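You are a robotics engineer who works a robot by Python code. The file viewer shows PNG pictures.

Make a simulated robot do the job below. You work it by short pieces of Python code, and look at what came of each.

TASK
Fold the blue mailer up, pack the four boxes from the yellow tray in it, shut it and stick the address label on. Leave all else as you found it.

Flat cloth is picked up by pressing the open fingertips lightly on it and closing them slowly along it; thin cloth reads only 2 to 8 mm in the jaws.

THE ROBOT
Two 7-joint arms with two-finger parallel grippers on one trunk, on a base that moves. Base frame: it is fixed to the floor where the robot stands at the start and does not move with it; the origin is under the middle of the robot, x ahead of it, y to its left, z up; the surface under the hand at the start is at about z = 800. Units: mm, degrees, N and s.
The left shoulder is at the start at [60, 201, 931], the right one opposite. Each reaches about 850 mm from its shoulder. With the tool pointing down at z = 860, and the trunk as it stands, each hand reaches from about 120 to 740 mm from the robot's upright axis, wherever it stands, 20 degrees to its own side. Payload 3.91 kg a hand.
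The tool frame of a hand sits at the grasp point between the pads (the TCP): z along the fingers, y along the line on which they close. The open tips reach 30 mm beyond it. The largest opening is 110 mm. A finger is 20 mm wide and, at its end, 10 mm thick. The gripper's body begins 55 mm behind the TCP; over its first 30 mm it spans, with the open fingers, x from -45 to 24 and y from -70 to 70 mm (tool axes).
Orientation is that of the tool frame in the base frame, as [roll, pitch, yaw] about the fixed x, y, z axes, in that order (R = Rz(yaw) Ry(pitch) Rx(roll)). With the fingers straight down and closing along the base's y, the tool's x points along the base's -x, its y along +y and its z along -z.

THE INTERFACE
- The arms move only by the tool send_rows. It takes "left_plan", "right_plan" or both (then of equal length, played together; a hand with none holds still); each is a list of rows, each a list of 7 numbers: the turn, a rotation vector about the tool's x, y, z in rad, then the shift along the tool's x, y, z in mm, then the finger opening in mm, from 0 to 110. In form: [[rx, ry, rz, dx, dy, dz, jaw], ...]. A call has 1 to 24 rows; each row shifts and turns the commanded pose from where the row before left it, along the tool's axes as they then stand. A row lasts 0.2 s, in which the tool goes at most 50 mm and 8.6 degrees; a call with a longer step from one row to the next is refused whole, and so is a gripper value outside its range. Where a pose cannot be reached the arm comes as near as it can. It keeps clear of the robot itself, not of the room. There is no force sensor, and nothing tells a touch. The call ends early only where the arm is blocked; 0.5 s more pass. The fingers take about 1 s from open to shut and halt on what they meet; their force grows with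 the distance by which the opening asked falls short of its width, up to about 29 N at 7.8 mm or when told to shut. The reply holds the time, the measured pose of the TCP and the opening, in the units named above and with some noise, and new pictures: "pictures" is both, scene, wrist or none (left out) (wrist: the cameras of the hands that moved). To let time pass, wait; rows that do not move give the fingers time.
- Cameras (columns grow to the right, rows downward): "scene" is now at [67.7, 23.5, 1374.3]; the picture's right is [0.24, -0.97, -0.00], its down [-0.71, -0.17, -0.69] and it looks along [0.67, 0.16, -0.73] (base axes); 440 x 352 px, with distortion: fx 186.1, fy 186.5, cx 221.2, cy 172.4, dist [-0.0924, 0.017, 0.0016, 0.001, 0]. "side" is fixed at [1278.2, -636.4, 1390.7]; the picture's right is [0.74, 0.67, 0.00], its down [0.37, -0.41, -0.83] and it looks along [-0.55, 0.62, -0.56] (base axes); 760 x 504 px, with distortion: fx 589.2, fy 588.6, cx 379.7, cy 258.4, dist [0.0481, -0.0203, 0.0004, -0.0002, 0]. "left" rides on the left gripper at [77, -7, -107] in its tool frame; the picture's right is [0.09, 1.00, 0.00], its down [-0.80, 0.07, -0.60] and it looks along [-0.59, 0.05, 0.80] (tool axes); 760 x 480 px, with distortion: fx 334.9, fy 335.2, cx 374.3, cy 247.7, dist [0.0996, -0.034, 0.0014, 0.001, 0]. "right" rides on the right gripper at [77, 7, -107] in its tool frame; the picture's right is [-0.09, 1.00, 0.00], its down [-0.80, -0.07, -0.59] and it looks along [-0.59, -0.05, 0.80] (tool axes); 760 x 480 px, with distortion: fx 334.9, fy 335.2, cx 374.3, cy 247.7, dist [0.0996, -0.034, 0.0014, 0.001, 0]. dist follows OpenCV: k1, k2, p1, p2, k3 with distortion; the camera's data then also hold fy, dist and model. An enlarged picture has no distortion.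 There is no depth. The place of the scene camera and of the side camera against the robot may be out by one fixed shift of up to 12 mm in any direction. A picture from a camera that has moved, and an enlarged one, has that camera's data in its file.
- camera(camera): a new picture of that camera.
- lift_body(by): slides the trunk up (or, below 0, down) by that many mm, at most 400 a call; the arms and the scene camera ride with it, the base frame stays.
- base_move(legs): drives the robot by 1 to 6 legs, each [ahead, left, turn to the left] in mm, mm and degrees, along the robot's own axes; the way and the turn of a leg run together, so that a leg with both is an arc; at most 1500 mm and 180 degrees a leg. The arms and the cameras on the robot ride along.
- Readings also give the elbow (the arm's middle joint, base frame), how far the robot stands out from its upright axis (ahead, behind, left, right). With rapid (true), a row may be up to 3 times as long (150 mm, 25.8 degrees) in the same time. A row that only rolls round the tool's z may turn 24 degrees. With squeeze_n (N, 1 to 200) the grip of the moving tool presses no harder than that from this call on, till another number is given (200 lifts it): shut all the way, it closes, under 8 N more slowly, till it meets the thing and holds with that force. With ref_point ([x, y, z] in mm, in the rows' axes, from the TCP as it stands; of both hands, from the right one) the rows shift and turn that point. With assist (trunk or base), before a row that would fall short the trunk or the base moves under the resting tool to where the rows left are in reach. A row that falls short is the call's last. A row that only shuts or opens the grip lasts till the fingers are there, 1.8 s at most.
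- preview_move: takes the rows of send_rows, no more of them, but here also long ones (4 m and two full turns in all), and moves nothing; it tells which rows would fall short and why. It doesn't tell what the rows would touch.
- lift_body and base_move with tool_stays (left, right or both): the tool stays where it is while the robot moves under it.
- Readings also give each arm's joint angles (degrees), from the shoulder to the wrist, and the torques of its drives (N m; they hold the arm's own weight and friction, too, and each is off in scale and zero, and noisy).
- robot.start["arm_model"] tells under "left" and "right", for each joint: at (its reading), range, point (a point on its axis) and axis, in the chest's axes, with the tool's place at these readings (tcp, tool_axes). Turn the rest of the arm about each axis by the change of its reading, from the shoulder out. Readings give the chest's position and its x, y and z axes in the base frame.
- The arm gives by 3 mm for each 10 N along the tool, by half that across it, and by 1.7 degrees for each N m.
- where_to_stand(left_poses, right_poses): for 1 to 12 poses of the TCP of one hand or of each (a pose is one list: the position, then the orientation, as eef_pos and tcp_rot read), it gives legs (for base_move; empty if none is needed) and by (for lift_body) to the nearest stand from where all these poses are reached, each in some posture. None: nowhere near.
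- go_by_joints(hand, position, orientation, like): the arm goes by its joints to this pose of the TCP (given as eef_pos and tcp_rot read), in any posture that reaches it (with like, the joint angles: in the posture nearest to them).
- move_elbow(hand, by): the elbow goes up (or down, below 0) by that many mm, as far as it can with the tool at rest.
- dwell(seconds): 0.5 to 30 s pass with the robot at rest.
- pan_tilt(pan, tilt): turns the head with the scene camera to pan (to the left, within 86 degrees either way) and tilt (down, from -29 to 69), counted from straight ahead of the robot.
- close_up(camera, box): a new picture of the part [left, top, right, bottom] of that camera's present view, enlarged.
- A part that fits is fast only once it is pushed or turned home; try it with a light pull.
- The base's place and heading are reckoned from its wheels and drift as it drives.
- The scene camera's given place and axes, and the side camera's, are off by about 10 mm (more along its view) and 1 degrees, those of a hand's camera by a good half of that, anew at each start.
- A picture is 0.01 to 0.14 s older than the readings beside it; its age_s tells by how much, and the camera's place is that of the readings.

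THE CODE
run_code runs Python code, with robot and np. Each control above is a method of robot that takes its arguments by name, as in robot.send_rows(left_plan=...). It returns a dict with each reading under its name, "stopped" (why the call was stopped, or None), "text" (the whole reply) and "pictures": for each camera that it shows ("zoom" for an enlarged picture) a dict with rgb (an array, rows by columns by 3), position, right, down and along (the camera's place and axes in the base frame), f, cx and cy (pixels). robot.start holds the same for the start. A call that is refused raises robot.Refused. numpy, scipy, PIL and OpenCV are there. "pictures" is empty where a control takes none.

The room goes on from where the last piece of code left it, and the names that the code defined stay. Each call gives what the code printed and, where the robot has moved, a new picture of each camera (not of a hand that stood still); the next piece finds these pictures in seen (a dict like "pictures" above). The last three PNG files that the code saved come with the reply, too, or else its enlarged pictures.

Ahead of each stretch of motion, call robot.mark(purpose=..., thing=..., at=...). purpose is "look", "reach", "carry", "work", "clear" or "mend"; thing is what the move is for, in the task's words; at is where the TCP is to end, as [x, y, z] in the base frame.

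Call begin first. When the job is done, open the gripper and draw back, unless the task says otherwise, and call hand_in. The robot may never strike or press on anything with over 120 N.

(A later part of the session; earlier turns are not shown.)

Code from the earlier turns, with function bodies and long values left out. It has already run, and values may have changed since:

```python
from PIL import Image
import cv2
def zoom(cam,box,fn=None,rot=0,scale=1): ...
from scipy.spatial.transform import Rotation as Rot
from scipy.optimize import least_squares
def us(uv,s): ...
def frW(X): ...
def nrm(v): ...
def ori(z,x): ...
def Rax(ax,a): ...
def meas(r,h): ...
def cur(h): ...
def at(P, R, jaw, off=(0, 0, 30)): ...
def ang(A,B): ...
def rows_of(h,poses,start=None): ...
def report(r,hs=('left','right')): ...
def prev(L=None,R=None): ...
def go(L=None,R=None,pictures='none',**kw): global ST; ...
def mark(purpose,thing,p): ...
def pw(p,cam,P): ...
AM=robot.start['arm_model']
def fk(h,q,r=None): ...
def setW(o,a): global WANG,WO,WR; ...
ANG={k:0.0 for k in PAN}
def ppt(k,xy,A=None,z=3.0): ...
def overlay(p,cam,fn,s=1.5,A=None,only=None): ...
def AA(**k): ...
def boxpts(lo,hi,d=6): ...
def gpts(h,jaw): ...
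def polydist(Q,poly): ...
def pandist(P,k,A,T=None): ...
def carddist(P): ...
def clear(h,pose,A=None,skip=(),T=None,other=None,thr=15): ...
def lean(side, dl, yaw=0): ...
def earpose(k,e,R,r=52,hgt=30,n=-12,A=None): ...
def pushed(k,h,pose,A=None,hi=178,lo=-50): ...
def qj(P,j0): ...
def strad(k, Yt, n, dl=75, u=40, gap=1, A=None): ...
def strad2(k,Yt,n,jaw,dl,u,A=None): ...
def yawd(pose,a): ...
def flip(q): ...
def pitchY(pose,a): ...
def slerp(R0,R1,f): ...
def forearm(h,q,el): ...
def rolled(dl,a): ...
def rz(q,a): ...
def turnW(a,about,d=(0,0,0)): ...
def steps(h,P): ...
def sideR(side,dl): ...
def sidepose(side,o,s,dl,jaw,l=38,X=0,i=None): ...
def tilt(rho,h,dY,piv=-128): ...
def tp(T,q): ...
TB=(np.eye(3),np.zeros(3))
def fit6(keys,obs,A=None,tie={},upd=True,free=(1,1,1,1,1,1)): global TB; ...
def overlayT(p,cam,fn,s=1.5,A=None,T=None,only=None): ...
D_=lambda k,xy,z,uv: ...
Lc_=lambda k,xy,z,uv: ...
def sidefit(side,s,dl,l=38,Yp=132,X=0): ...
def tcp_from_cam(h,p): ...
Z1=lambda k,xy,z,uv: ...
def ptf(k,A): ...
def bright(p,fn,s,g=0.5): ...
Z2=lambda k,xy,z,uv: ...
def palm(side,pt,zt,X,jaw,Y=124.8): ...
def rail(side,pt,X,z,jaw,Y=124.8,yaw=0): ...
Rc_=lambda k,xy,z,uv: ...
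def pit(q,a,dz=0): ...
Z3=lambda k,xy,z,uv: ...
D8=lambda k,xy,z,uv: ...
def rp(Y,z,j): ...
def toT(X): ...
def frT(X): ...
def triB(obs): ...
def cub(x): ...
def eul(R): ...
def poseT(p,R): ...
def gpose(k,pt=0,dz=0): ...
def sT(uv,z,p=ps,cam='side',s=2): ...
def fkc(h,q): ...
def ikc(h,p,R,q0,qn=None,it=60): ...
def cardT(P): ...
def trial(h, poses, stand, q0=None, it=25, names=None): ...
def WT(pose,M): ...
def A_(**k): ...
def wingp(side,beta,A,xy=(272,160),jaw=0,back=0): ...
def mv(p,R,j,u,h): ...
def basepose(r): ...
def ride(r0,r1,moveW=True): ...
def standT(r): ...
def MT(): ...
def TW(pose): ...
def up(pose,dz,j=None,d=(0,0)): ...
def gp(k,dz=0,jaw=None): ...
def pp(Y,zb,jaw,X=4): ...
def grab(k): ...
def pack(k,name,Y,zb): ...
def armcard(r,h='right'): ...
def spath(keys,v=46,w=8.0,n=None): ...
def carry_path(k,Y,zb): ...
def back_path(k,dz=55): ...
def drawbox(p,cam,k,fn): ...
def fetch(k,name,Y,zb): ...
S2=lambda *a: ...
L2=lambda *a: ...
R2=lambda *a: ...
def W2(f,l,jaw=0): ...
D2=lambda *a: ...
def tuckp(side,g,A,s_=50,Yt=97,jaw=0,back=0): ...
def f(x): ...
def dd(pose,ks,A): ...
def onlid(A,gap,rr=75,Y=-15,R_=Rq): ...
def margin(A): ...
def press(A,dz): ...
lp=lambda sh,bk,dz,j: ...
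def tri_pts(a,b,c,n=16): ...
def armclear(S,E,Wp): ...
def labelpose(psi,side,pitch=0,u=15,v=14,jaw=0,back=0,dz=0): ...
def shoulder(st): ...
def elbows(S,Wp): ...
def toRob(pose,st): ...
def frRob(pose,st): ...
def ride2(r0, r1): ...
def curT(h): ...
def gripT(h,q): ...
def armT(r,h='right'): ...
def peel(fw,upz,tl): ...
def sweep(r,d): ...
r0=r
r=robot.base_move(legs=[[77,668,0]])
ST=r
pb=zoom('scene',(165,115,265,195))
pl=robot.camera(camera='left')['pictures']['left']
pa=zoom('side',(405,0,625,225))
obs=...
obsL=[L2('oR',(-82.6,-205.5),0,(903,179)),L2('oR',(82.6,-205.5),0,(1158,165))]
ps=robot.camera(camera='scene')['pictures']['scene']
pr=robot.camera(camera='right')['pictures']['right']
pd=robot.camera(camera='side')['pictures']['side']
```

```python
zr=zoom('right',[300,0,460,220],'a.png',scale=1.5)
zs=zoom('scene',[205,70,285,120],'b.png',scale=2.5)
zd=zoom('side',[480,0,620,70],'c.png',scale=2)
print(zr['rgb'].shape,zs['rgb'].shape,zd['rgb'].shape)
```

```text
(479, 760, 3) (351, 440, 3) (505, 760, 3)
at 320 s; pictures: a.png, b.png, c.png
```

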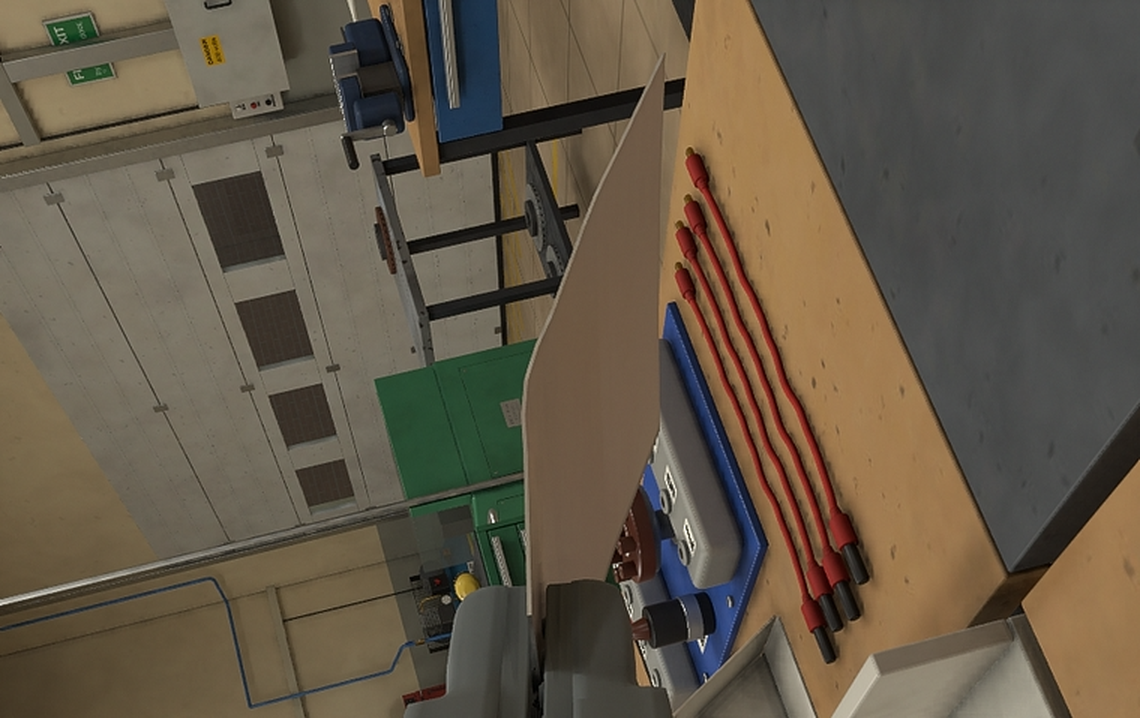

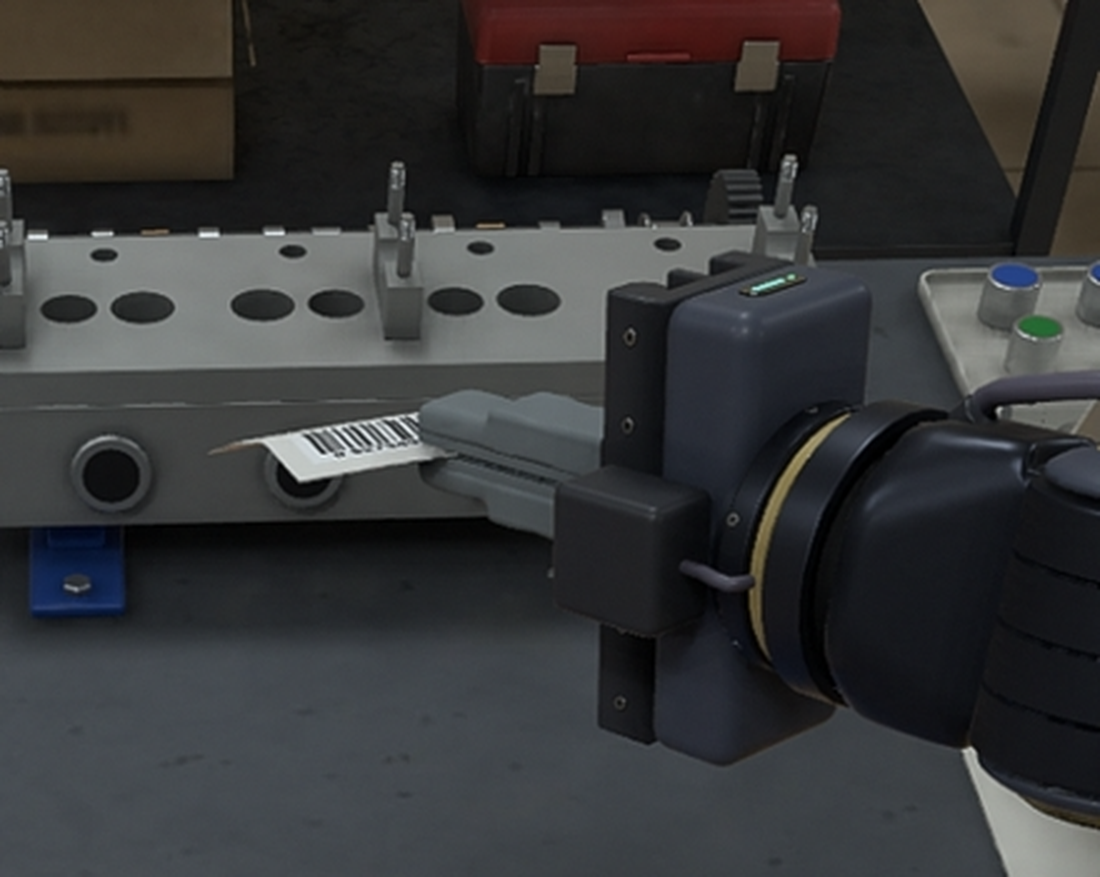

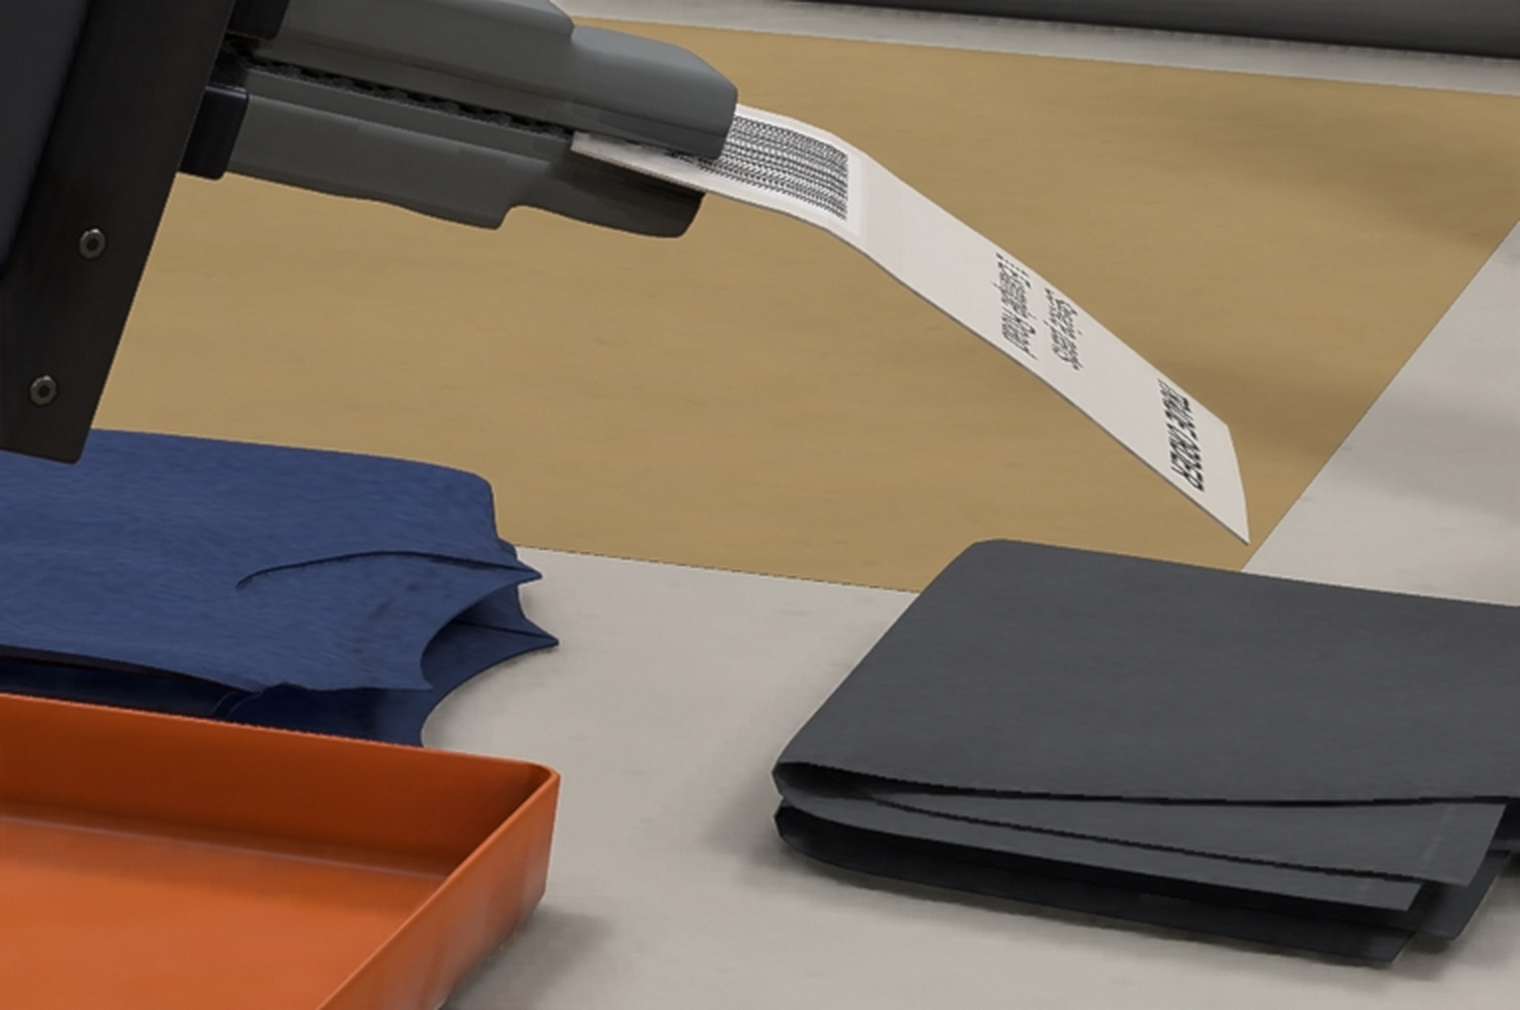

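```python
pm,Rm,_=meas(ST,'right'); print(np.round(pm,1),np.round(Rm.T,3))
def labpt(x,s,t,Lw=76,Ll=114.5):
    # s along 0..3 (segments), t across -1 (left)..1 (right); in the tool frame
    x0,z0,phi,d1,d2=x[:5]; phi=np.radians(phi)
    a=np.array([np.sin(phi),0,np.cos(phi)]); b=np.array([np.cos(phi),0,-np.sin(phi)]); dn=np.array([0,1.,0])
    P=np.array([x0,0,z0])+b*t*Lw/2
    for i,d in enumerate([0,d1,d1+d2]):
        f=np.clip(s-i,0,1); P=P+f*Ll/3*(a*np.cos(np.radians(d))+dn*np.sin(np.radians(d)))
    return P
O=[(zr,'right',1.5,0,1,(529,614),0),(zr,'right',1.5,1,1,(529,362),0),(zr,'right',1.5,3,1,(664,53),0),(zr,'right',1.5,3,-1,(659,428),0),
(zd,'side',2,0,1,(571,149),1),(zd,'side',2,1,1,(812,222),1),(zd,'side',2,3,1,(1249,544),1),(zd,'side',2,3,-1,(1228,425),1),
(zs,'scene',2.5,0,-1,(299,482),2),(zs,'scene',2.5,1,-1,(265,440),2),(zs,'scene',2.5,3,-1,(208,453),2)]
def f(x):
    o=[]
    for p,c,s,u,t,uv,k in O:
        e=pw(p,c,pm+Rm@labpt(x,u,t))[0]-us(uv,s)
        if k: e=e+x[3+2*k:5+2*k]
        o.append(e*(0.4 if k==1 else 1))
    return np.r_[np.concatenate(o),x[5:7]*0.03,x[7:9]*0.3]
s=least_squares(f,[-15,19,24,16,4,0,0,0,0],loss='soft_l1',f_scale=2); LX=s.x
print(np.round(s.x,1)); print(np.round(s.fun,1))
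phi=np.radians(LX[2]); a_=np.array([np.sin(phi),0,np.cos(phi)]); b_=np.array([np.cos(phi),0,-np.sin(phi)])
d=np.array([0,0,30])-np.array([LX[0],0,LX[1]]); print('tip along',d@a_,'right',d@b_)
print('axis W',np.round(Rm@a_,3),'right W',np.round(Rm@b_,3))
for u in range(4): print(u,np.round(pm+Rm@labpt(LX,u,-1),1),np.round(pm+Rm@labpt(LX,u,1),1))
```

```text
[  51.9 -150.7  385.9] [[ 0.5 -0.9 -0.1]
 [-0.2 -0.  -1. ]
 [ 0.8  0.5 -0.2]]
[-16.   19.2  24.2   8.3  19.1 -20.    2.1   0.6   2.3]
[ 0.  -1.4 -3.7  9.4 -1.  -1.2  0.7  0.7 -1.  -1.1  2.8  0.7 -0.5 -0.  -0.2  0.4 -0.1 -1.  -0.7  0.4  0.7  0.3 -0.6  0.1  0.2  0.7]
tip along 16.440231564196726 right 10.18124653649943
axis W [ 1.   0.1 -0.2] right W [ 0.1 -1.   0. ]
0 [ 57.4 -89.6 382.3] [  63.8 -165.3  383.6]
1 [ 94.3 -86.6 373.2] [ 100.8 -162.3  374.5]
2 [129.6 -83.8 358.8] [ 136.1 -159.5  360.1]
3 [158.2 -81.8 333.7] [ 164.7 -157.5  335. ]
at 320 s; pictures: none, as the robot has not moved
```

```python
def labpt(x,s,t):
    x0,z0,phi,d1,d2,L1,L2,Lw=x[:8]; phi=np.radians(phi)
    a=np.array([np.sin(phi),0,np.cos(phi)]); b=np.array([np.cos(phi),0,-np.sin(phi)]); dn=np.array([0,1.,0])
    P=np.array([x0,x[8],z0])+b*t*Lw/2
    for i,(d,l) in enumerate([(x[9],L1),(d1,L2),(d1+d2,L2)]):
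        f=np.clip(s-i,0,1); P=P+f*l*(a*np.cos(np.radians(d))+dn*np.sin(np.radians(d)))
    return P
O=[(zr,'right',1.5,0,1,(529,614),0),(zr,'right',1.5,1,1,(526,365),0),(zr,'right',1.5,2,1,(596,197),0),(zr,'right',1.5,3,1,(664,53),0),(zr,'right',1.5,3,-1,(659,428),0),
(zd,'side',2,0,1,(571,149),1),(zd,'side',2,1,1,(812,219),1),(zd,'side',2,2,1,(1040,378),1),(zd,'side',2,3,1,(1249,544),1),(zd,'side',2,3,-1,(1228,425),1),
(zs,'scene',2.5,0,-1,(299,482),2),(zs,'scene',2.5,1,-1,(265,440),2),(zs,'scene',2.5,3,-1,(208,453),2)]
def f(x):
    o=[]
    for p,c,s,u,t,uv,k in O:
        e=pw(p,c,pm+Rm@labpt(x,u,t))[0]-us(uv,s)
        if k: e=e+x[8+2*k:10+2*k]
        o.append(e*(0.5 if k==1 else 1)*(0.3 if u in(1,2) else 1))
    return np.r_[np.concatenate(o),x[10:12]*0.03,x[12:14]*0.3,x[8],(x[7]-76)*.5,(x[5]+2*x[6]-114.5)*.3]
s=least_squares(f,[-15,19,24,16,4,38,38,76,0,0,0,0,0,0]); LX=s.x
print(np.round(s.x,1)); print(np.round(s.fun,1))
phi=np.radians(LX[2]); a_=np.array([np.sin(phi),0,np.cos(phi)]); b_=np.array([np.cos(phi),0,-np.sin(phi)])
d=np.array([0,0,30])-np.array([LX[0],0,LX[1]]); print('tip along',d@a_,'right',d@b_)
print('axis W',np.round(Rm@a_,3).tolist(),'right W',np.round(Rm@b_,3).tolist())
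for u in range(4): print(u,np.round(pm+Rm@labpt(LX,u,-1),1),np.round(pm+Rm@labpt(LX,u,1),1))
```

```text
[-15.4  17.9  24.   16.7   2.3  39.2  37.   75.    0.1   0.3 -15.8   3.   -1.8   2.3]
[ 0.4 -0.2 -0.1  1.3  0.  -0.4 -1.  -0.2  0.8  0.3 -0.5 -1.   1.7  0.9  0.5  0.4 -0.2 -0.1  0.   0.7  0.1 -0.7 -0.3  0.2  0.2  0.4 -0.5  0.1 -0.5  0.7  0.1
 -0.5 -0.4]
tip along 17.279230416823168 right 9.144700448991825
axis W [0.968, 0.082, -0.238] right W [0.088, -0.996, 0.016]
0 [ 56.5 -91.2 382.4] [  63.1 -166.   383.7]
1 [ 94.4 -88.  372.9] [ 101.  -162.8  374.1]
2 [126.1 -85.5 354.1] [ 132.8 -160.3  355.3]
3 [157.2 -83.1 334.1] [ 163.8 -157.9  335.3]
at 320 s; pictures: none, as the robot has not moved
```

```python
def zl(X):
    Rl,t=ptf('lid',ANG); a=ppt('lid',(160,0),ANG,0) ; b=ppt('lid',(317,0),ANG,0)
    a=np.ravel(a); b=np.ravel(b); return a[2]+(X-a[0])*(b[2]-a[2])/(b[0]-a[0])
print('lid',np.ravel(ppt('lid',(160,0),ANG,0)),np.ravel(ppt('lid',(317.5,0),ANG,0)),np.ravel(ppt('lid',(317.5,0),ANG,1.5)),zl(57),zl(-41))
N_t=np.array([LX[0],0,LX[1]])
def Rlab(tilt,yaw=0):
    t=np.radians(tilt); A=np.c_[[np.cos(t),0,-np.sin(t)],[0,-1,0],[-np.sin(t),0,-np.cos(t)]]
    return Rax((0,0,1),yaw)@A@np.c_[a_,b_,[0,1,0]].T
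H1=N_t+a_*38.5
def lay(h,tilt=14,jaw=0,far=57.5,Y=0,yaw=0):
    # hinge 1 lies h above the far edge's place on the lid
    return at((far-np.sqrt(75.2**2-min(h,39)**2),Y,zl(57)+0.5+h),Rlab(tilt,yaw),jaw,off=H1)
Rh=lay(54); Rl_=lay(8.5)
print('hover',np.round(Rh[0],1),'lay',np.round(Rl_[0],1),'tip',np.round(Rl_[0]+30*Rl_[1][:,2],1))
print('clear',clear('right',Rl_,thr=30)); print(clear('right',(Rl_[0],Rl_[1],8),thr=12))
st=standT(ST); print(st)
stand=(st[0],st[1],st[2],1124-799.9) if len(st)==3 else st
r0=cur('right'); mid=((r0[0]+Rh[0])/2+[5,25,25],slerp(r0[1],Rh[1],0.6),0)
PR=spath([r0,mid,Rh],v=34)
q=trial('right',[WT(p,MT()) for p in [r0]+PR+[lay(30),Rl_,(Rl_[0]+[-40,0,10],Rl_[1],8)]],stand,q0=ST['right_joint angles'])
print(ST['right_joint angles'],armT(ST),armclear(*armT(ST)))
prev(R=PR+[lay(30),Rl_])
```

```text
lid [76.8  0.  78.3] [-80.6   0.   73.5] [-80.6   0.   72. ] 77.73776084766699 74.71100070357475
hover [-54.  -21.4 144. ] lay [-64.4 -21.4  98.5] tip [-37.8  -9.1  91.9]
clear [(6.3, 'f+', 'lid'), (11.3, 'f+', 'F'), (14.1, 'f+', 'tuck'), (15.9, 'f-', 'lid'), (22.3, 'body', 'F'), (25.3, 'f-', 'F'), (28.1, 'f-', 'tuck'), (29.7, 'body', 'lid'), (29.7, 'body', 'tuck')]
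[(2.5, 'f+', 'lid'), (7.3, 'f+', 'F'), (10.1, 'f+', 'tuck')]
(np.float64(106.14104246587337), np.float64(177.10214313852237), np.float64(-0.299022149074732), np.float64(324.50000000000006))
r 0 q [ -3  41   0  78 -89 -28 -27] err 0 0 elbow [ 385 -103  568] wrist [658 -39 431] card 186
r 1 q [ -4  41   0  80 -83 -27 -33] err 0 0 elbow [385 -99 569] wrist [651 -27 422] card 184
r 2 q [ -4  42   2  85 -71 -25 -46] err 0 0 elbow [387 -97 568] wrist [637  -5 405] card 180
r 3 q [ -6  43   2  89 -58 -26 -59] err 0 0 elbow [391 -87 567] wrist [621  16 384] card 178
r 4 q [ -9  44   0  93 -46 -29 -70] err 0 0 elbow [396 -75 565] wrist [607  34 362] card 176
r 5 q [-11  46  -1  96 -38 -33 -77] err 0 0 elbow [403 -63 560] wrist [592  49 338] card 175
r 6 q [-12  49  -2  99 -32 -37 -82] err 0 0 elbow [412 -53 552] wrist [579  59 314] card 172
r 7 q [-13  52  -2 101 -28 -42 -86] err 0 0 elbow [423 -43 541] wrist [566  68 288] card 169
r 8 q [-13  55  -3 103 -25 -46 -90] err 0 0 elbow [434 -33 527] wrist [553  76 260] card 168
r 9 q [-13  59  -3 104 -23 -51 -92] err 0 0 elbow [447 -23 509] wrist [540  82 231] card 166
r 10 q [-13  63  -4 104 -22 -56 -94] err 0 0 elbow [458 -15 490] wrist [529  85 203] card 163
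r 11 q [-12  66  -4 104 -21 -58 -94] err 0 0 elbow [464 -12 480] wrist [523  86 189] card 161
r 12 q [-12  69  -4 103 -22 -61 -95] err 0 0 elbow [473  -7 460] wrist [519  85 165] card 156
r 13 q [-11  73  -5 102 -22 -63 -95] err 0 0 elbow [480  -4 441] wrist [513  84 144] card 152
r 14 q [-11  70  -5 111 -21 -69 -98] err 0 0 elbow [475  -6 454] wrist [474  77 154] card 153
[18.9, 46.1, 37.8, 77.9, -125.3, -10.6, -10.9] (array([163.8, -24.6, 324.6]), array([ 393.6, -180.3,  517.5]), array([657.5, -36.7, 433.5])) 170.7336427180039
preview 13 every row is in reach
at 320 s; pictures: scene, side
```

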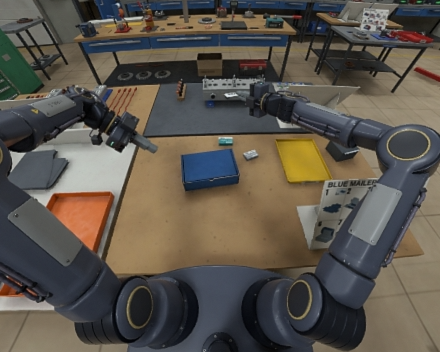

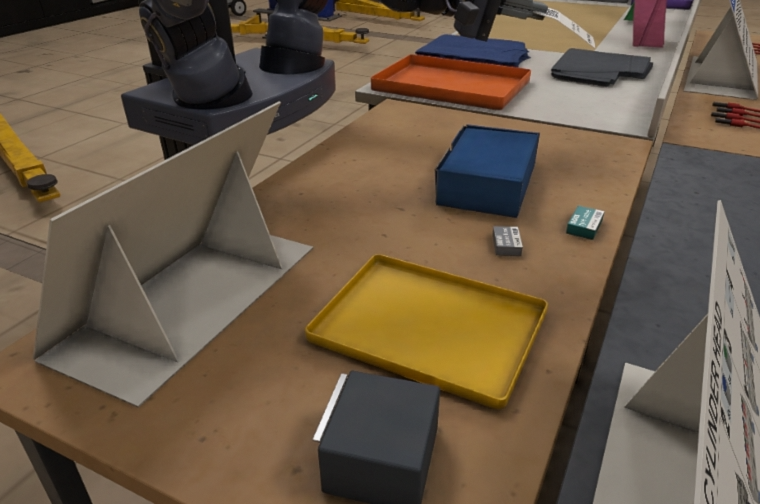

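```python
S,E,Wp=armT(ST); Lu=np.linalg.norm(E-S); Lf=np.linalg.norm(Wp-E)
def swiv(S,Wp,psi):
    d=Wp-S; D=np.linalg.norm(d); u=d/D; a=(Lu**2-Lf**2+D*D)/(2*D); rr=np.sqrt(max(Lu**2-a*a,0))
    v=nrm(np.array([0,0,1.])-u*u[2]); w=np.cross(u,v); 
    if w[1]>0: w=-w
    return S+a*u+rr*(v*np.cos(np.radians(psi))+w*np.sin(np.radians(psi)))
print('now',[(psi,round(np.linalg.norm(swiv(S,Wp,psi)-E))) for psi in range(20,60,5)])
for P in PR[1::2]+[Rl_,(Rl_[0]+[-50,0,20],Rl_[1],8)]:
    Wq=toT(frW(P[0]-205*P[1][:,2]))
    print(np.round(Wq),[round(armclear(S,swiv(S,Wq,psi),Wq)) for psi in (30,45,60,70,80,90,100)])
# left presser
def Rp(pitch,yaw=0):
    t=np.radians(pitch); return Rax((0,1,0),-1.75)@Rax((0,0,1),yaw)@ori((0,-np.cos(t),-np.sin(t)),(0,np.sin(t),-np.cos(t)))
def press(X,Y,gap,pitch=55,jaw=0,yaw=0): return at((X,Y,zl(X)+0.5+gap),Rp(pitch,yaw),jaw,off=(9,0,29.5))
l0=cur('left'); Lh=press(38,45,75); Lp=press(38,0,0)
PL=spath([l0,((l0[0]+Lh[0])/2+[15,15,10],slerp(l0[1],Lh[1],0.6),0),Lh],n=len(PR))
print(len(PR),len(PL),steps('left',PL),steps('right',PR))
q=trial('left',[WT(p,MT()) for p in [l0,PL[4],Lh,Lp,press(0,0,0),press(-38,0,0)]],stand,q0=ST['left_joint angles'])
print(ST['left_joint angles'])
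print(clear('left',Lp,other=Rl_,thr=45)); print(clear('left',Lh,other=Rh))
prev(L=PL+[Lp,press(-38,0,0)],R=PR+[lay(30),Rl_])
```

```text
now [(20, 97), (25, 79), (30, 62), (35, 44), (40, 26), (45, 8), (50, 9), (55, 27)]
[637.  -5. 405.] [180, 162, 138, 118, 95, 69, 41]
[607.  35. 362.] [171, 149, 119, 96, 70, 42, 15]
[579.  59. 314.] [159, 132, 97, 71, 43, 16, -3]
[553.  76. 260.] [147, 113, 73, 44, 17, 0, -9]
[529.  85. 204.] [133, 91, 45, 17, 0, -9, -14]
[513.  84. 144.] [112, 63, 15, -3, -12, -17, -18]
[464.  76. 164.] [120, 73, 28, 12, 5, 1, 0]
11 11 (np.float64(2.0), np.float64(29.7)) (np.float64(0.7), np.float64(31.9))
l 0 q [ -21   29  -50   84 -137  -91   56] err 0 0 elbow [319 422 623] wrist [583 542 505] card 570
l 1 q [ -19   48  -51   72 -125  -83   61] err 0 0 elbow [402 377 567] wrist [665 493 446] card 540
l 2 q [ -18   69  -50   55 -115  -73   70] err 0 0 elbow [465 326 473] wrist [741 404 350] card 481
l 3 q [ -18   78  -48   52 -110  -67   70] err 0 0 elbow [480 304 425] wrist [748 359 275] card 442
l 4 q [ -23   74  -47   65 -109  -62   63] err 0 0 elbow [465 292 456] wrist [711 353 274] card 440
l 5 q [ -26   70  -45   76 -108  -58   58] err 0 0 elbow [450 287 483] wrist [673 347 273] card 425
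[6.0, 21.8, -9.1, 84.5, -152.6, -82.9, 68.2]
[(-0.5, 'f+', 'lid'), (-0.5, 'f-', 'lid'), (29.3, 'f+', 'B'), (39.3, 'f-', 'B')]
[]
preview 13 every row is in reach
at 320 s; pictures: scene, side
```

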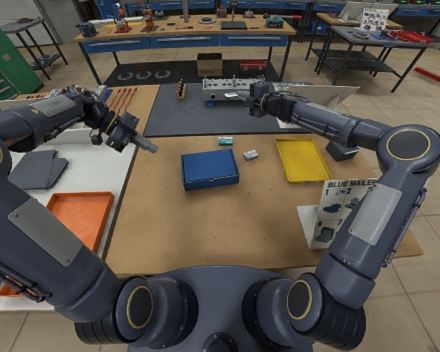

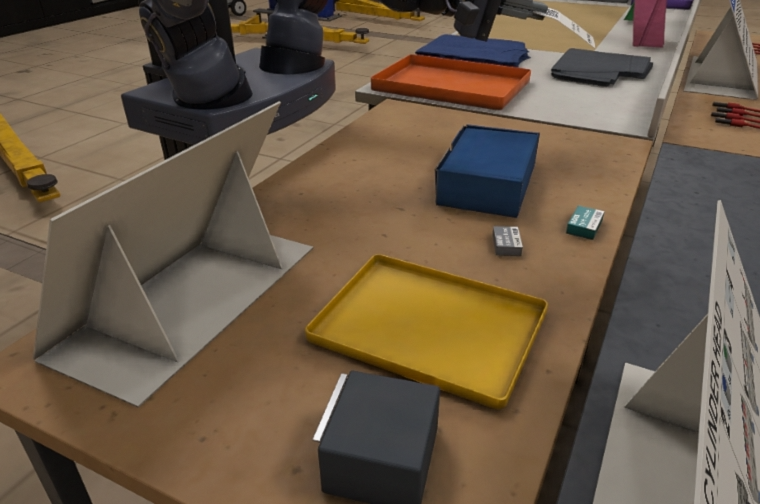

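```python
def psi_of(r):
    S,E,Wp=armT(r); ps=np.arange(-60,130,1); return int(ps[np.argmin([np.linalg.norm(swiv(S,Wp,p)-E) for p in ps])]),round(armclear(S,E,Wp))
mark('carry','address label',Rh[0])
r=go(L=PL[:7],R=PR[:7]); print(psi_of(r),r['right_joint angles'],r['left_joint angles'])
if not r['stopped'] and psi_of(r)[0]<=54:
    r=go(L=PL[7:],R=PR[7:]); print(psi_of(r),r['right_joint angles'],r['left_joint angles'])
```

```text
left tcp [ -3.9 114.2 250.1] err [ 1.4 -0.   0.1] rot err [0.2 0.4 0.1] jaw 0.0 q [  -4   47  -18   66 -147  -69   75] tau [ -5.7 -16.6   1.4  -5.3   0.7  -0.1   0. ]
right tcp [-15.4 -40.3 244.4] err [1.4 1.4 2.1] rot err [-0.3 -0.2 -0. ] jaw 0.3 q [  35   86   74  101 -162   34  -17] tau [ -5.3 -13.3   7.2   0.9  -0.5  -0.5   0.2]
t 322.3 chest z 1125.4 stopped None
(95, -1) [35.0, 85.7, 73.5, 101.2, -161.6, 33.6, -17.3] [-4.0, 47.3, -18.1, 66.4, -146.6, -68.7, 74.8]
at 322 s; pictures: scene, right, left, side
```

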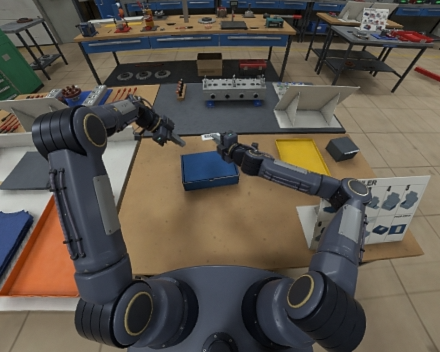

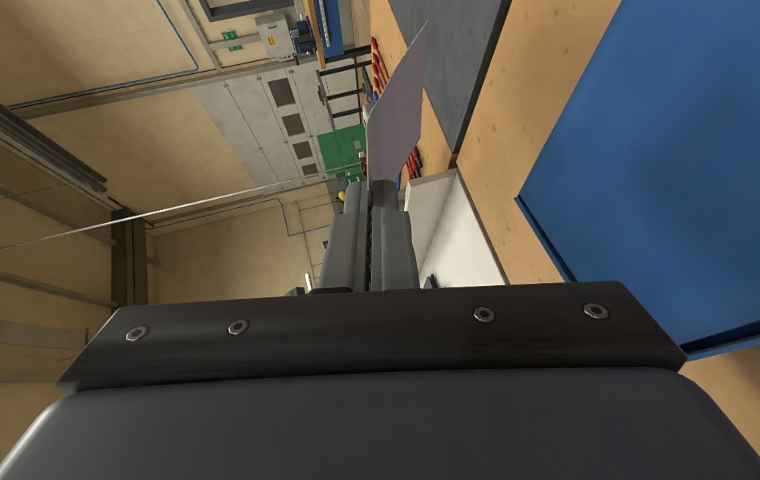

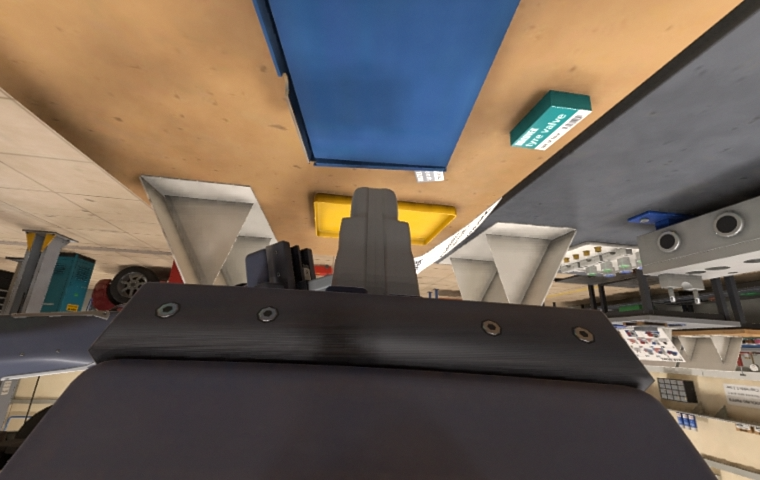

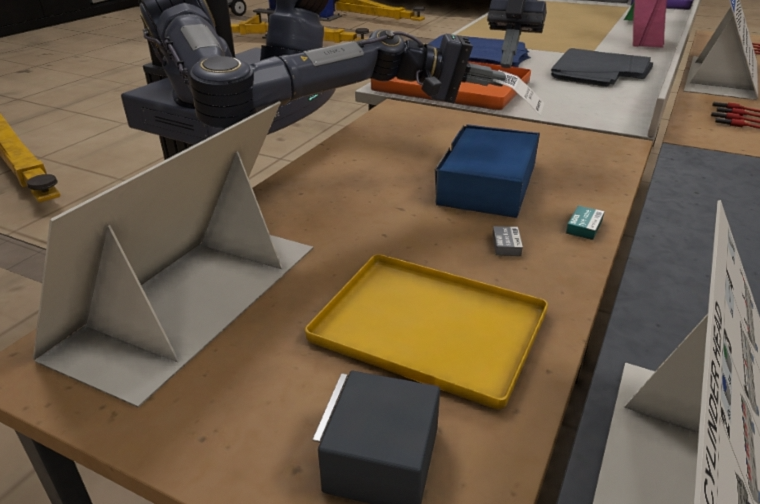

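```python
pd2=robot.camera(camera='side')['pictures']['side']
a=pd['rgb'].astype(float).mean(2); b=pd2['rgb'].astype(float).mean(2)
for (u,v) in [(52,220),(36,358),(312,246),(138,404),(236,153),(108,227)]:
    T_=a[v-10:v+11,u-10:u+11].astype(np.float32); res=cv2.matchTemplate(b[v-16:v+17,u-16:u+17].astype(np.float32),T_,cv2.TM_CCOEFF_NORMED)
    print((u,v),np.array(np.unravel_index(res.argmax(),res.shape))-6,round(float(res.max()),2))
zoom('side',[180,40,340,160],'a.png',scale=1.5)
zoom('scene',[290,150,430,260],'b.png',scale=2.5)
print(AM['right']['range']); print(armT(ST))
```

```text
(52, 220) [0 0] 1.0
(36, 358) [0 0] 0.99
(312, 246) [0 0] 0.99
(138, 404) [0 0] 1.0
(236, 153) [0 0] 1.0
(108, 227) [0 0] 1.0
[[-129.0, 129.0], [-84.0, 118.0], [-147.0, 147.0], [2.0, 152.0], [-164.0, 164.0], [-115.0, 115.0], [-172.0, 172.0]]
(array([164.4, -24.3, 325.6]), array([ 439.4, -216. ,  282.7]), array([565. ,  69.5, 289.8]))
at 322 s; pictures: a.png, b.png
```

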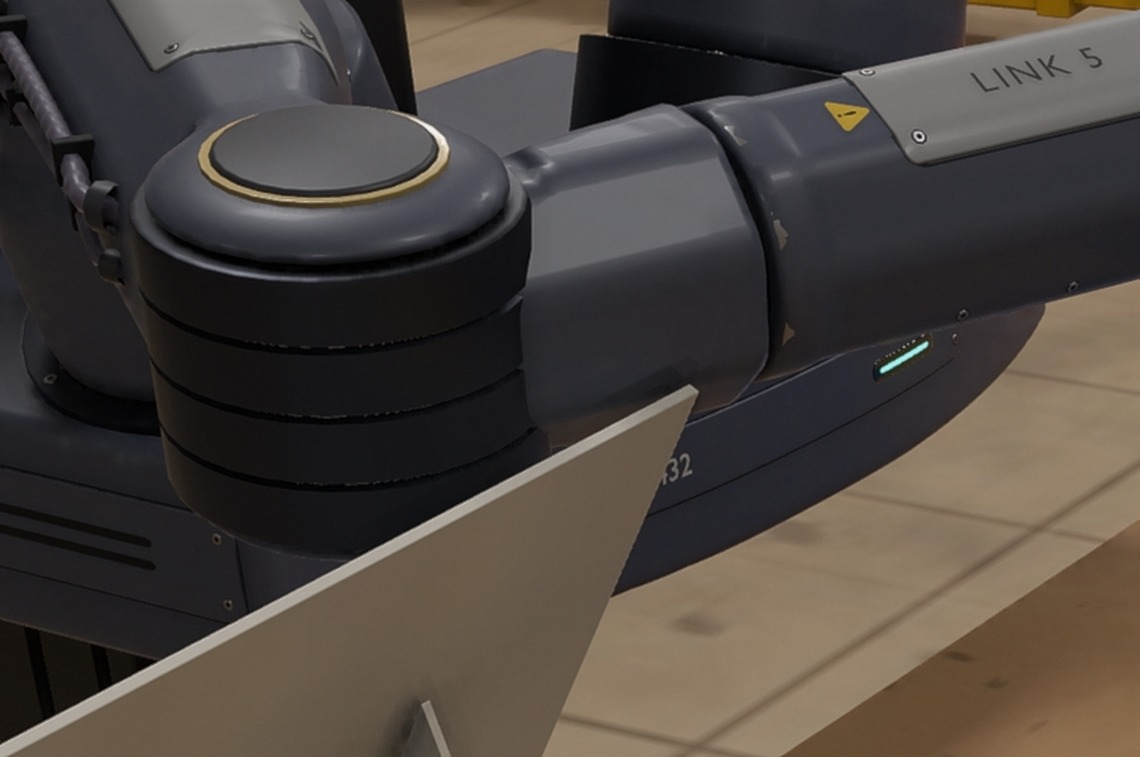

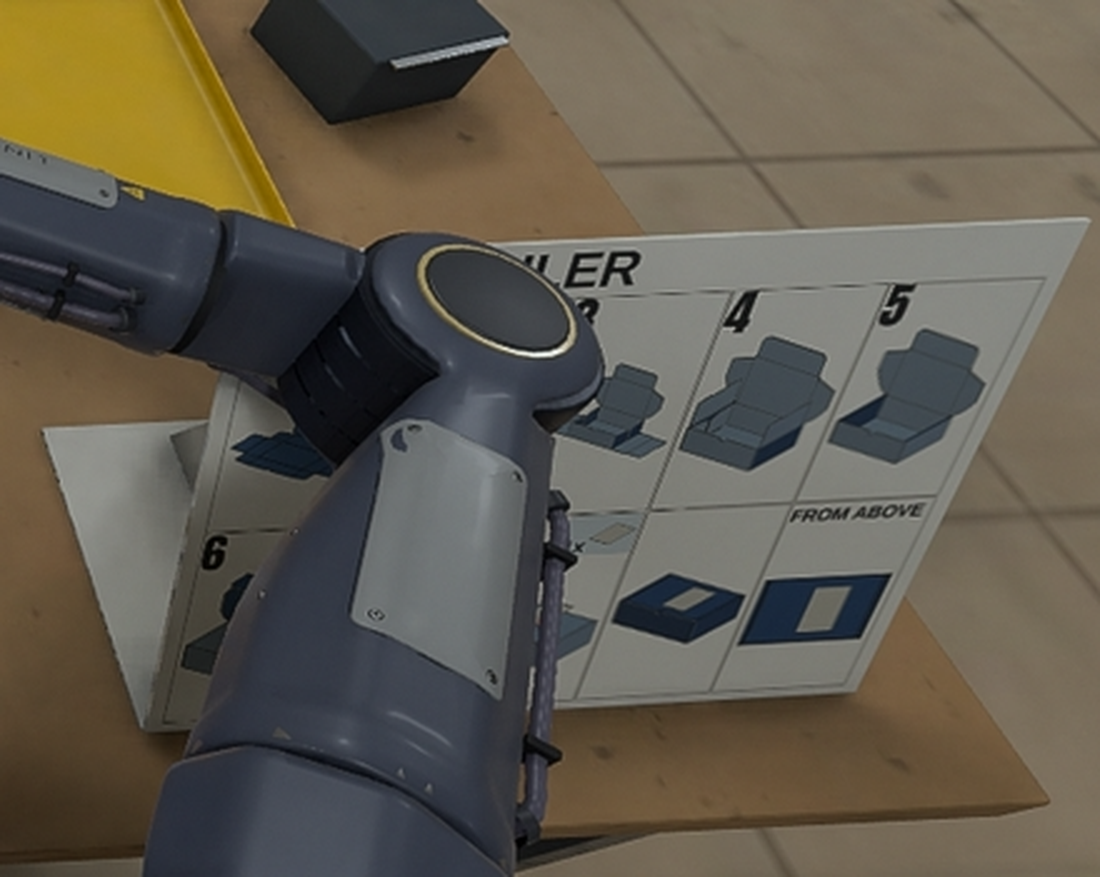

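```python
from scipy.spatial import cKDTree
q0=np.array(ST['right_joint angles']); print(robot.preview_move(right_plan=rows_of('right',PR[7:]))['text'])
def ik_sw(h,pose,qg,psi):
    def f(q):
        pts,ax,t,Q=fk(h,q); P=toT(frW(pts)); E=swiv(P[1],P[5],psi)
        return np.r_[t-pose[0],Rot.from_matrix(pose[1]@Q.T).as_rotvec()*300,(P[3]-E)*0.2]
    s=least_squares(f,qg); return s.x
lp=cur('left'); LP=cKDTree(np.vstack([Q@lp[1].T+lp[0] for Q in gpts('left',0).values()]))
for k,psi in [(6,30),(7,40),(7,25),(7,10),(8,25)]:
    q1=ik_sw('right',PR[k],[0,55,20,102,-45,-40,-75],psi); print(k,psi,np.round(PR[k][0]),np.round(q1))
    for u in np.linspace(0,1,9):
        q=q0+(q1-q0)*u; pts,ax,t,Q=fk('right',q); P=toT(frW(pts))
        lab=np.array([t+Q@labpt(LX,s_,t_) for s_ in range(4) for t_ in(-1,0,1)]); G=np.vstack([g@Q.T+t for g in gpts('right',0).values()])
        print('   ',u,'tcp',np.round(t),'rot',round(ang(Q,PR[k][1])),'E',np.round(P[3]),'card',round(armclear(P[1],P[3],P[5]),1),'lab z',round(lab[:,2].min()),'left',round(LP.query(lab)[0].min()),round(LP.query(G)[0].min()))
```

```text
right hand would fall short: row 3, 4 (row 3: joint 2, 5 at its end (1 is at the shoulder); short by 11.0 mm and 1.0 degrees; another posture of the arm reaches the last pose; with assist the robot looks for a place from which the rows are in reach)
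6 30 [-17. -42. 242.] [  -1.   53.   13.  101.  -25.  -37. -100.]
    0.0 tcp [-17. -41. 245.] rot 0 E [ 439. -216.  283.] card -1.2 lab z 194 left 70 107
    0.125 tcp [-53.  14. 205.] rot 16 E [ 452. -202.  314.] card 9.7 lab z 136 left 44 58
    0.25 tcp [-88.  49. 178.] rot 28 E [ 460. -187.  345.] card 29.2 lab z 100 left 81 76
    0.375 tcp [-114.   68.  165.] rot 35 E [ 465. -170.  376.] card 53.4 lab z 83 left 101 97
    0.5 tcp [-122.   74.  164.] rot 37 E [ 466. -153.  407.] card 79.0 lab z 80 left 107 98
    0.625 tcp [-112.   69.  172.] rot 35 E [ 463. -136.  437.] card 103.3 lab z 91 left 95 91
    0.75 tcp [-87.  49. 187.] rot 27 E [ 456. -120.  466.] card 124.4 lab z 112 left 69 68
    0.875 tcp [-51.  13. 210.] rot 15 E [ 446. -105.  494.] card 141.3 lab z 145 left 33 55
    1.0 tcp [-17. -42. 242.] rot 0 E [432. -91. 520.] card 153.4 lab z 191 left 71 107
7 40 [-28. -33. 215.] [   7.   58.   23.  103.  -20.  -40. -114.]
    0.0 tcp [-17. -41. 245.] rot 1 E [ 439. -216.  283.] card -1.2 lab z 194 left 70 107
    0.125 tcp [-53.  12. 209.] rot 16 E [ 449. -206.  308.] card 7.3 lab z 142 left 41 58
    0.25 tcp [-89.  48. 188.] rot 28 E [ 456. -194.  333.] card 20.9 lab z 114 left 71 70
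    0.375 tcp [-114.   69.  181.] rot 35 E [ 462. -182.  359.] card 38.7 lab z 104 left 87 87
    0.5 tcp [-124.   79.  183.] rot 37 E [ 464. -169.  384.] card 58.5 lab z 107 left 90 94
    0.625 tcp [-115.   76.  189.] rot 35 E [ 464. -156.  409.] card 78.1 lab z 117 left 78 82
    0.75 tcp [-91.  58. 197.] rot 27 E [ 462. -143.  434.] card 96.5 lab z 131 left 59 60
    0.875 tcp [-59.  22. 205.] rot 15 E [ 457. -131.  458.] card 112.5 lab z 145 left 31 51
    1.0 tcp [-28. -33. 215.] rot 0 E [ 450. -118.  481.] card 125.5 lab z 163 left 66 100
7 25 [-28. -33. 215.] [ -6.  55.   6. 103. -24. -44. -98.]
    0.0 tcp [-17. -41. 245.] rot 1 E [ 439. -216.  283.] card -1.2 lab z 194 left 70 107
    0.125 tcp [-59.  23. 199.] rot 18 E [ 454. -199.  313.] card 8.8 lab z 129 left 48 56
    0.25 tcp [-102.   64.  168.] rot 31 E [ 464. -179.  343.] card 28.0 lab z 89 left 93 86
    0.375 tcp [-132.   85.  151.] rot 39 E [ 470. -159.  373.] card 53.0 lab z 66 left 122 100
    0.5 tcp [-143.   92.  146.] rot 41 E [ 473. -139.  404.] card 80.1 lab z 60 left 135 105
    0.625 tcp [-133.   87.  150.] rot 38 E [ 471. -118.  433.] card 106.2 lab z 66 left 125 103
    0.75 tcp [-105.   65.  162.] rot 30 E [465. -98. 462.] card 128.5 lab z 83 left 99 92
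    0.875 tcp [-66.  26. 182.] rot 17 E [455. -80. 490.] card 145.6 lab z 114 left 57 67
    1.0 tcp [-28. -33. 215.] rot 0 E [441. -63. 516.] card 156.8 lab z 163 left 66 100
7 10 [-28. -33. 215.] [-20.  56. -12. 103. -26. -49. -82.]
    0.0 tcp [-17. -41. 245.] rot 1 E [ 439. -216.  283.] card -1.2 lab z 194 left 70 107
    0.125 tcp [-67.  37. 186.] rot 20 E [ 459. -190.  315.] card 9.7 lab z 114 left 63 62
    0.25 tcp [-119.   81.  143.] rot 35 E [ 472. -162.  348.] card 33.5 lab z 59 left 121 94
    0.375 tcp [-156.  101.  117.] rot 43 E [ 479. -133.  382.] card 66.2 lab z 23 left 168 117
    0.5 tcp [-169.  103.  105.] rot 46 E [ 481. -104.  415.] card 101.1 lab z 8 left 186 129
    0.625 tcp [-156.   93.  106.] rot 43 E [476. -75. 447.] card 132.6 lab z 10 left 177 125
    0.75 tcp [-121.   67.  121.] rot 33 E [465. -47. 478.] card 157.0 lab z 32 left 147 114
    0.875 tcp [-73.  26. 156.] rot 19 E [449. -23. 508.] card 172.6 lab z 81 left 88 91
    1.0 tcp [-28. -33. 215.] rot 0 E [428.  -1. 535.] card 179.0 lab z 163 left 66 100
8 25 [-39. -26. 186.] [  -6.   59.    5.  104.  -22.  -49. -100.]
    0.0 tcp [-17. -41. 245.] rot 1 E [ 439. -216.  283.] card -1.2 lab z 194 left 70 107
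    0.125 tcp [-62.  28. 197.] rot 19 E [ 454. -198.  310.] card 7.3 lab z 128 left 50 56
    0.25 tcp [-109.   72.  165.] rot 33 E [ 465. -178.  338.] card 23.8 lab z 86 left 97 92
    0.375 tcp [-143.   96.  147.] rot 41 E [ 473. -157.  365.] card 46.9 lab z 63 left 133 105
    0.5 tcp [-156.  105.  141.] rot 44 E [ 476. -135.  393.] card 72.8 lab z 56 left 149 113
    0.625 tcp [-147.   99.  142.] rot 40 E [ 476. -114.  420.] card 98.6 lab z 59 left 140 111
    0.75 tcp [-118.   78.  147.] rot 32 E [472. -93. 447.] card 121.4 lab z 70 left 116 108
    0.875 tcp [-78.  36. 160.] rot 18 E [465. -73. 473.] card 139.3 lab z 93 left 79 83
    1.0 tcp [-39. -26. 186.] rot 0 E [454. -54. 498.] card 151.4 lab z 134 left 75 102
at 322 s; pictures: scene, side
```

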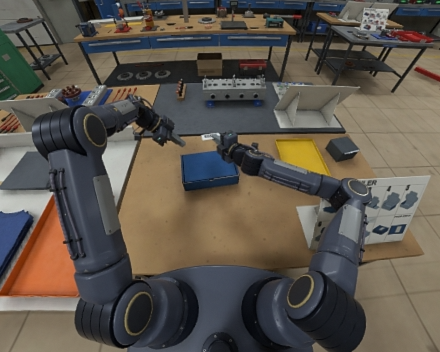

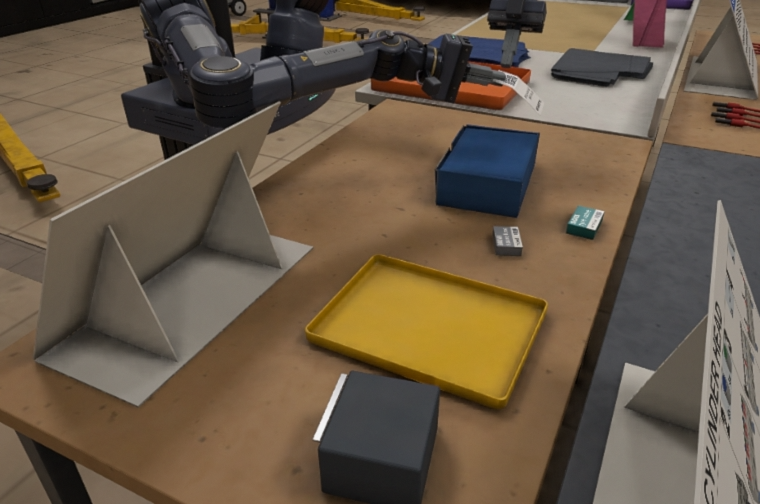

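```python
from scipy.optimize import minimize
LABP=np.array([labpt(LX,s_,t_) for s_ in range(4) for t_ in(-1,0,1)]); GP=np.vstack(list(gpts('right',0).values()))[::7]
def ev(q1,show=False):
    o=[]
    for u in np.linspace(0,1,13):
        q=q0+(q1-q0)*u; pts,ax,t,Q=fk('right',q); P=toT(frW(pts))
        lab=LABP@Q.T+t; G=GP@Q.T+t
        o.append([*t,ang(Q,Rh[1]),armclear(P[1],P[3],P[5]),lab[:,2].min(),LP.query(lab)[0].min(),LP.query(G)[0].min(),G[:,2].min()])
        if show: print('   %.2f'%u,'tcp',np.round(t),'rot',round(o[-1][3]),'E',np.round(P[3]),'card',round(o[-1][4],1),'lab z',round(o[-1][5]),'left',round(o[-1][6]),round(o[-1][7]),'grip z',round(o[-1][8]))
    ps=np.arange(0,100,2.); E=P[3]; 
    d=P[5]-P[1]; u_=d/np.linalg.norm(d); v=nrm(np.array([0,0,1.])-u_*u_[2]); e=E-P[1]; e=nrm(e-u_*(e@u_))
    return np.array(o),np.degrees(np.arccos(e@v))
def cost(q1):
    o,psi=ev(q1); pen=lambda x:np.sum(np.maximum(x,0)**2)
    L=np.linalg.norm(np.diff(o[:,:3],axis=0),axis=1).sum()+np.linalg.norm(o[-1,:3]-Rh[0])
    return L+2*o[:,3].max()+0.5*(pen(145-o[:,5])+pen(62-o[:,6])+pen(75-o[:,7])+pen(130-o[:,8])+5*pen(o[0,4]+np.linspace(0,70,13)-o[:,4])+4*pen(psi-33)+4*pen(q1[5]+18)+pen(-45-q1[4])+pen(o[:,2].min()*0+min(o[0,2],o[-1,2])-35-o[:,2]))
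best=None
for g in ([-1,50,13,101,-25,-20,-100],[10,50,10,105,-40,-18,-90]):
    s=minimize(cost,g,method='Powell',options=dict(maxfev=2500,xtol=0.05,ftol=1e-3))
    print(round(s.fun),np.round(s.x,1))
    if best is None or s.fun<best.fun: best=s
q1=best.x; print(ev(q1,True)[1])
```

```text
2050 [ -44.5   46.7   11.   113.6   84.1  -60.4 -194.7]
692 [  42.4   12.1   59.3  121.6  122.3  -16.7 -231.3]
   0.00 tcp [-17. -41. 245.] rot 1 E [ 439. -216.  283.] card -1.2 lab z 194 left 70 107 grip z 196
   0.08 tcp [-44. -34. 237.] rot 13 E [ 434. -228.  316.] card 17.7 lab z 168 left 61 99 grip z 200
   0.17 tcp [-74. -27. 240.] rot 22 E [ 425. -239.  350.] card 42.8 lab z 162 left 61 99 grip z 210
   0.25 tcp [-102.  -22.  255.] rot 29 E [ 413. -246.  384.] card 69.1 lab z 174 left 64 110 grip z 226
   0.33 tcp [-124.  -19.  277.] rot 32 E [ 398. -251.  417.] card 94.5 lab z 200 left 62 127 grip z 245
   0.42 tcp [-136.  -20.  303.] rot 32 E [ 381. -252.  449.] card 118.2 lab z 229 left 62 137 grip z 267
   0.50 tcp [-139.  -28.  328.] rot 30 E [ 362. -251.  480.] card 139.6 lab z 257 left 68 147 grip z 288
   0.58 tcp [-137.  -43.  348.] rot 25 E [ 341. -247.  509.] card 158.5 lab z 279 left 76 161 grip z 306
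   0.67 tcp [-133.  -64.  360.] rot 19 E [ 318. -240.  536.] card 170.8 lab z 290 left 97 180 grip z 319
   0.75 tcp [-133.  -91.  363.] rot 14 E [ 294. -229.  561.] card 178.9 lab z 290 left 125 204 grip z 327
   0.83 tcp [-141. -118.  359.] rot 16 E [ 269. -217.  583.] card 188.2 lab z 277 left 161 233 grip z 331
   0.92 tcp [-159. -142.  350.] rot 23 E [ 243. -201.  603.] card 198.5 lab z 256 left 198 262 grip z 326
   1.00 tcp [-187. -156.  340.] rot 31 E [ 216. -183.  620.] card 209.4 lab z 235 left 232 288 grip z 313
34.15129204274723
at 322 s; pictures: none, as the robot has not moved
```

```python
from scipy.optimize import differential_evolution
import time
t0=time.time()
bnds=[(-25,35),(25,75),(-15,50),(85,125),(-70,0),(-50,-16),(-160,-60)]
s=differential_evolution(cost,bnds,popsize=8,maxiter=45,tol=1e-3,seed=1,polish=False)
q1=s.x; print(round(s.fun),np.round(q1,1),time.time()-t0); print(ev(q1,True)[1])
```

```text
573 [ 34.6  25.4  37.8 119.4 -47.1 -17.  -77.6] 154.88266396522522
   0.00 tcp [-17. -41. 245.] rot 1 E [ 439. -216.  283.] card -1.2 lab z 194 left 70 107 grip z 196
   0.08 tcp [-35. -34. 237.] rot 8 E [ 437. -224.  311.] card 12.0 lab z 177 left 60 100 grip z 195
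   0.17 tcp [-53. -31. 231.] rot 14 E [ 432. -231.  340.] card 29.6 lab z 163 left 59 97 grip z 194
   0.25 tcp [-71. -32. 227.] rot 19 E [ 425. -235.  368.] card 47.8 lab z 152 left 68 102 grip z 194
   0.33 tcp [-87. -36. 226.] rot 22 E [ 416. -239.  396.] card 64.5 lab z 146 left 81 113 grip z 196
   0.42 tcp [-102.  -43.  227.] rot 25 E [ 405. -240.  424.] card 79.6 lab z 144 left 92 127 grip z 200
   0.50 tcp [-113.  -52.  231.] rot 26 E [ 392. -240.  450.] card 92.2 lab z 147 left 102 141 grip z 205
   0.58 tcp [-122.  -64.  239.] rot 26 E [ 378. -239.  476.] card 102.0 lab z 154 left 110 155 grip z 213
   0.67 tcp [-127.  -78.  249.] rot 25 E [ 362. -236.  501.] card 108.7 lab z 166 left 116 170 grip z 222
   0.75 tcp [-129.  -95.  262.] rot 22 E [ 344. -231.  524.] card 107.1 lab z 180 left 123 187 grip z 233
   0.83 tcp [-129. -116.  277.] rot 18 E [ 325. -224.  546.] card 103.1 lab z 197 left 138 208 grip z 245
   0.92 tcp [-128. -141.  294.] rot 14 E [ 304. -216.  566.] card 102.1 lab z 218 left 164 233 grip z 260
   1.00 tcp [-128. -170.  314.] rot 11 E [ 283. -207.  584.] card 104.4 lab z 242 left 202 263 grip z 276
36.08919204414773
at 322 s; pictures: none, as the robot has not moved
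```

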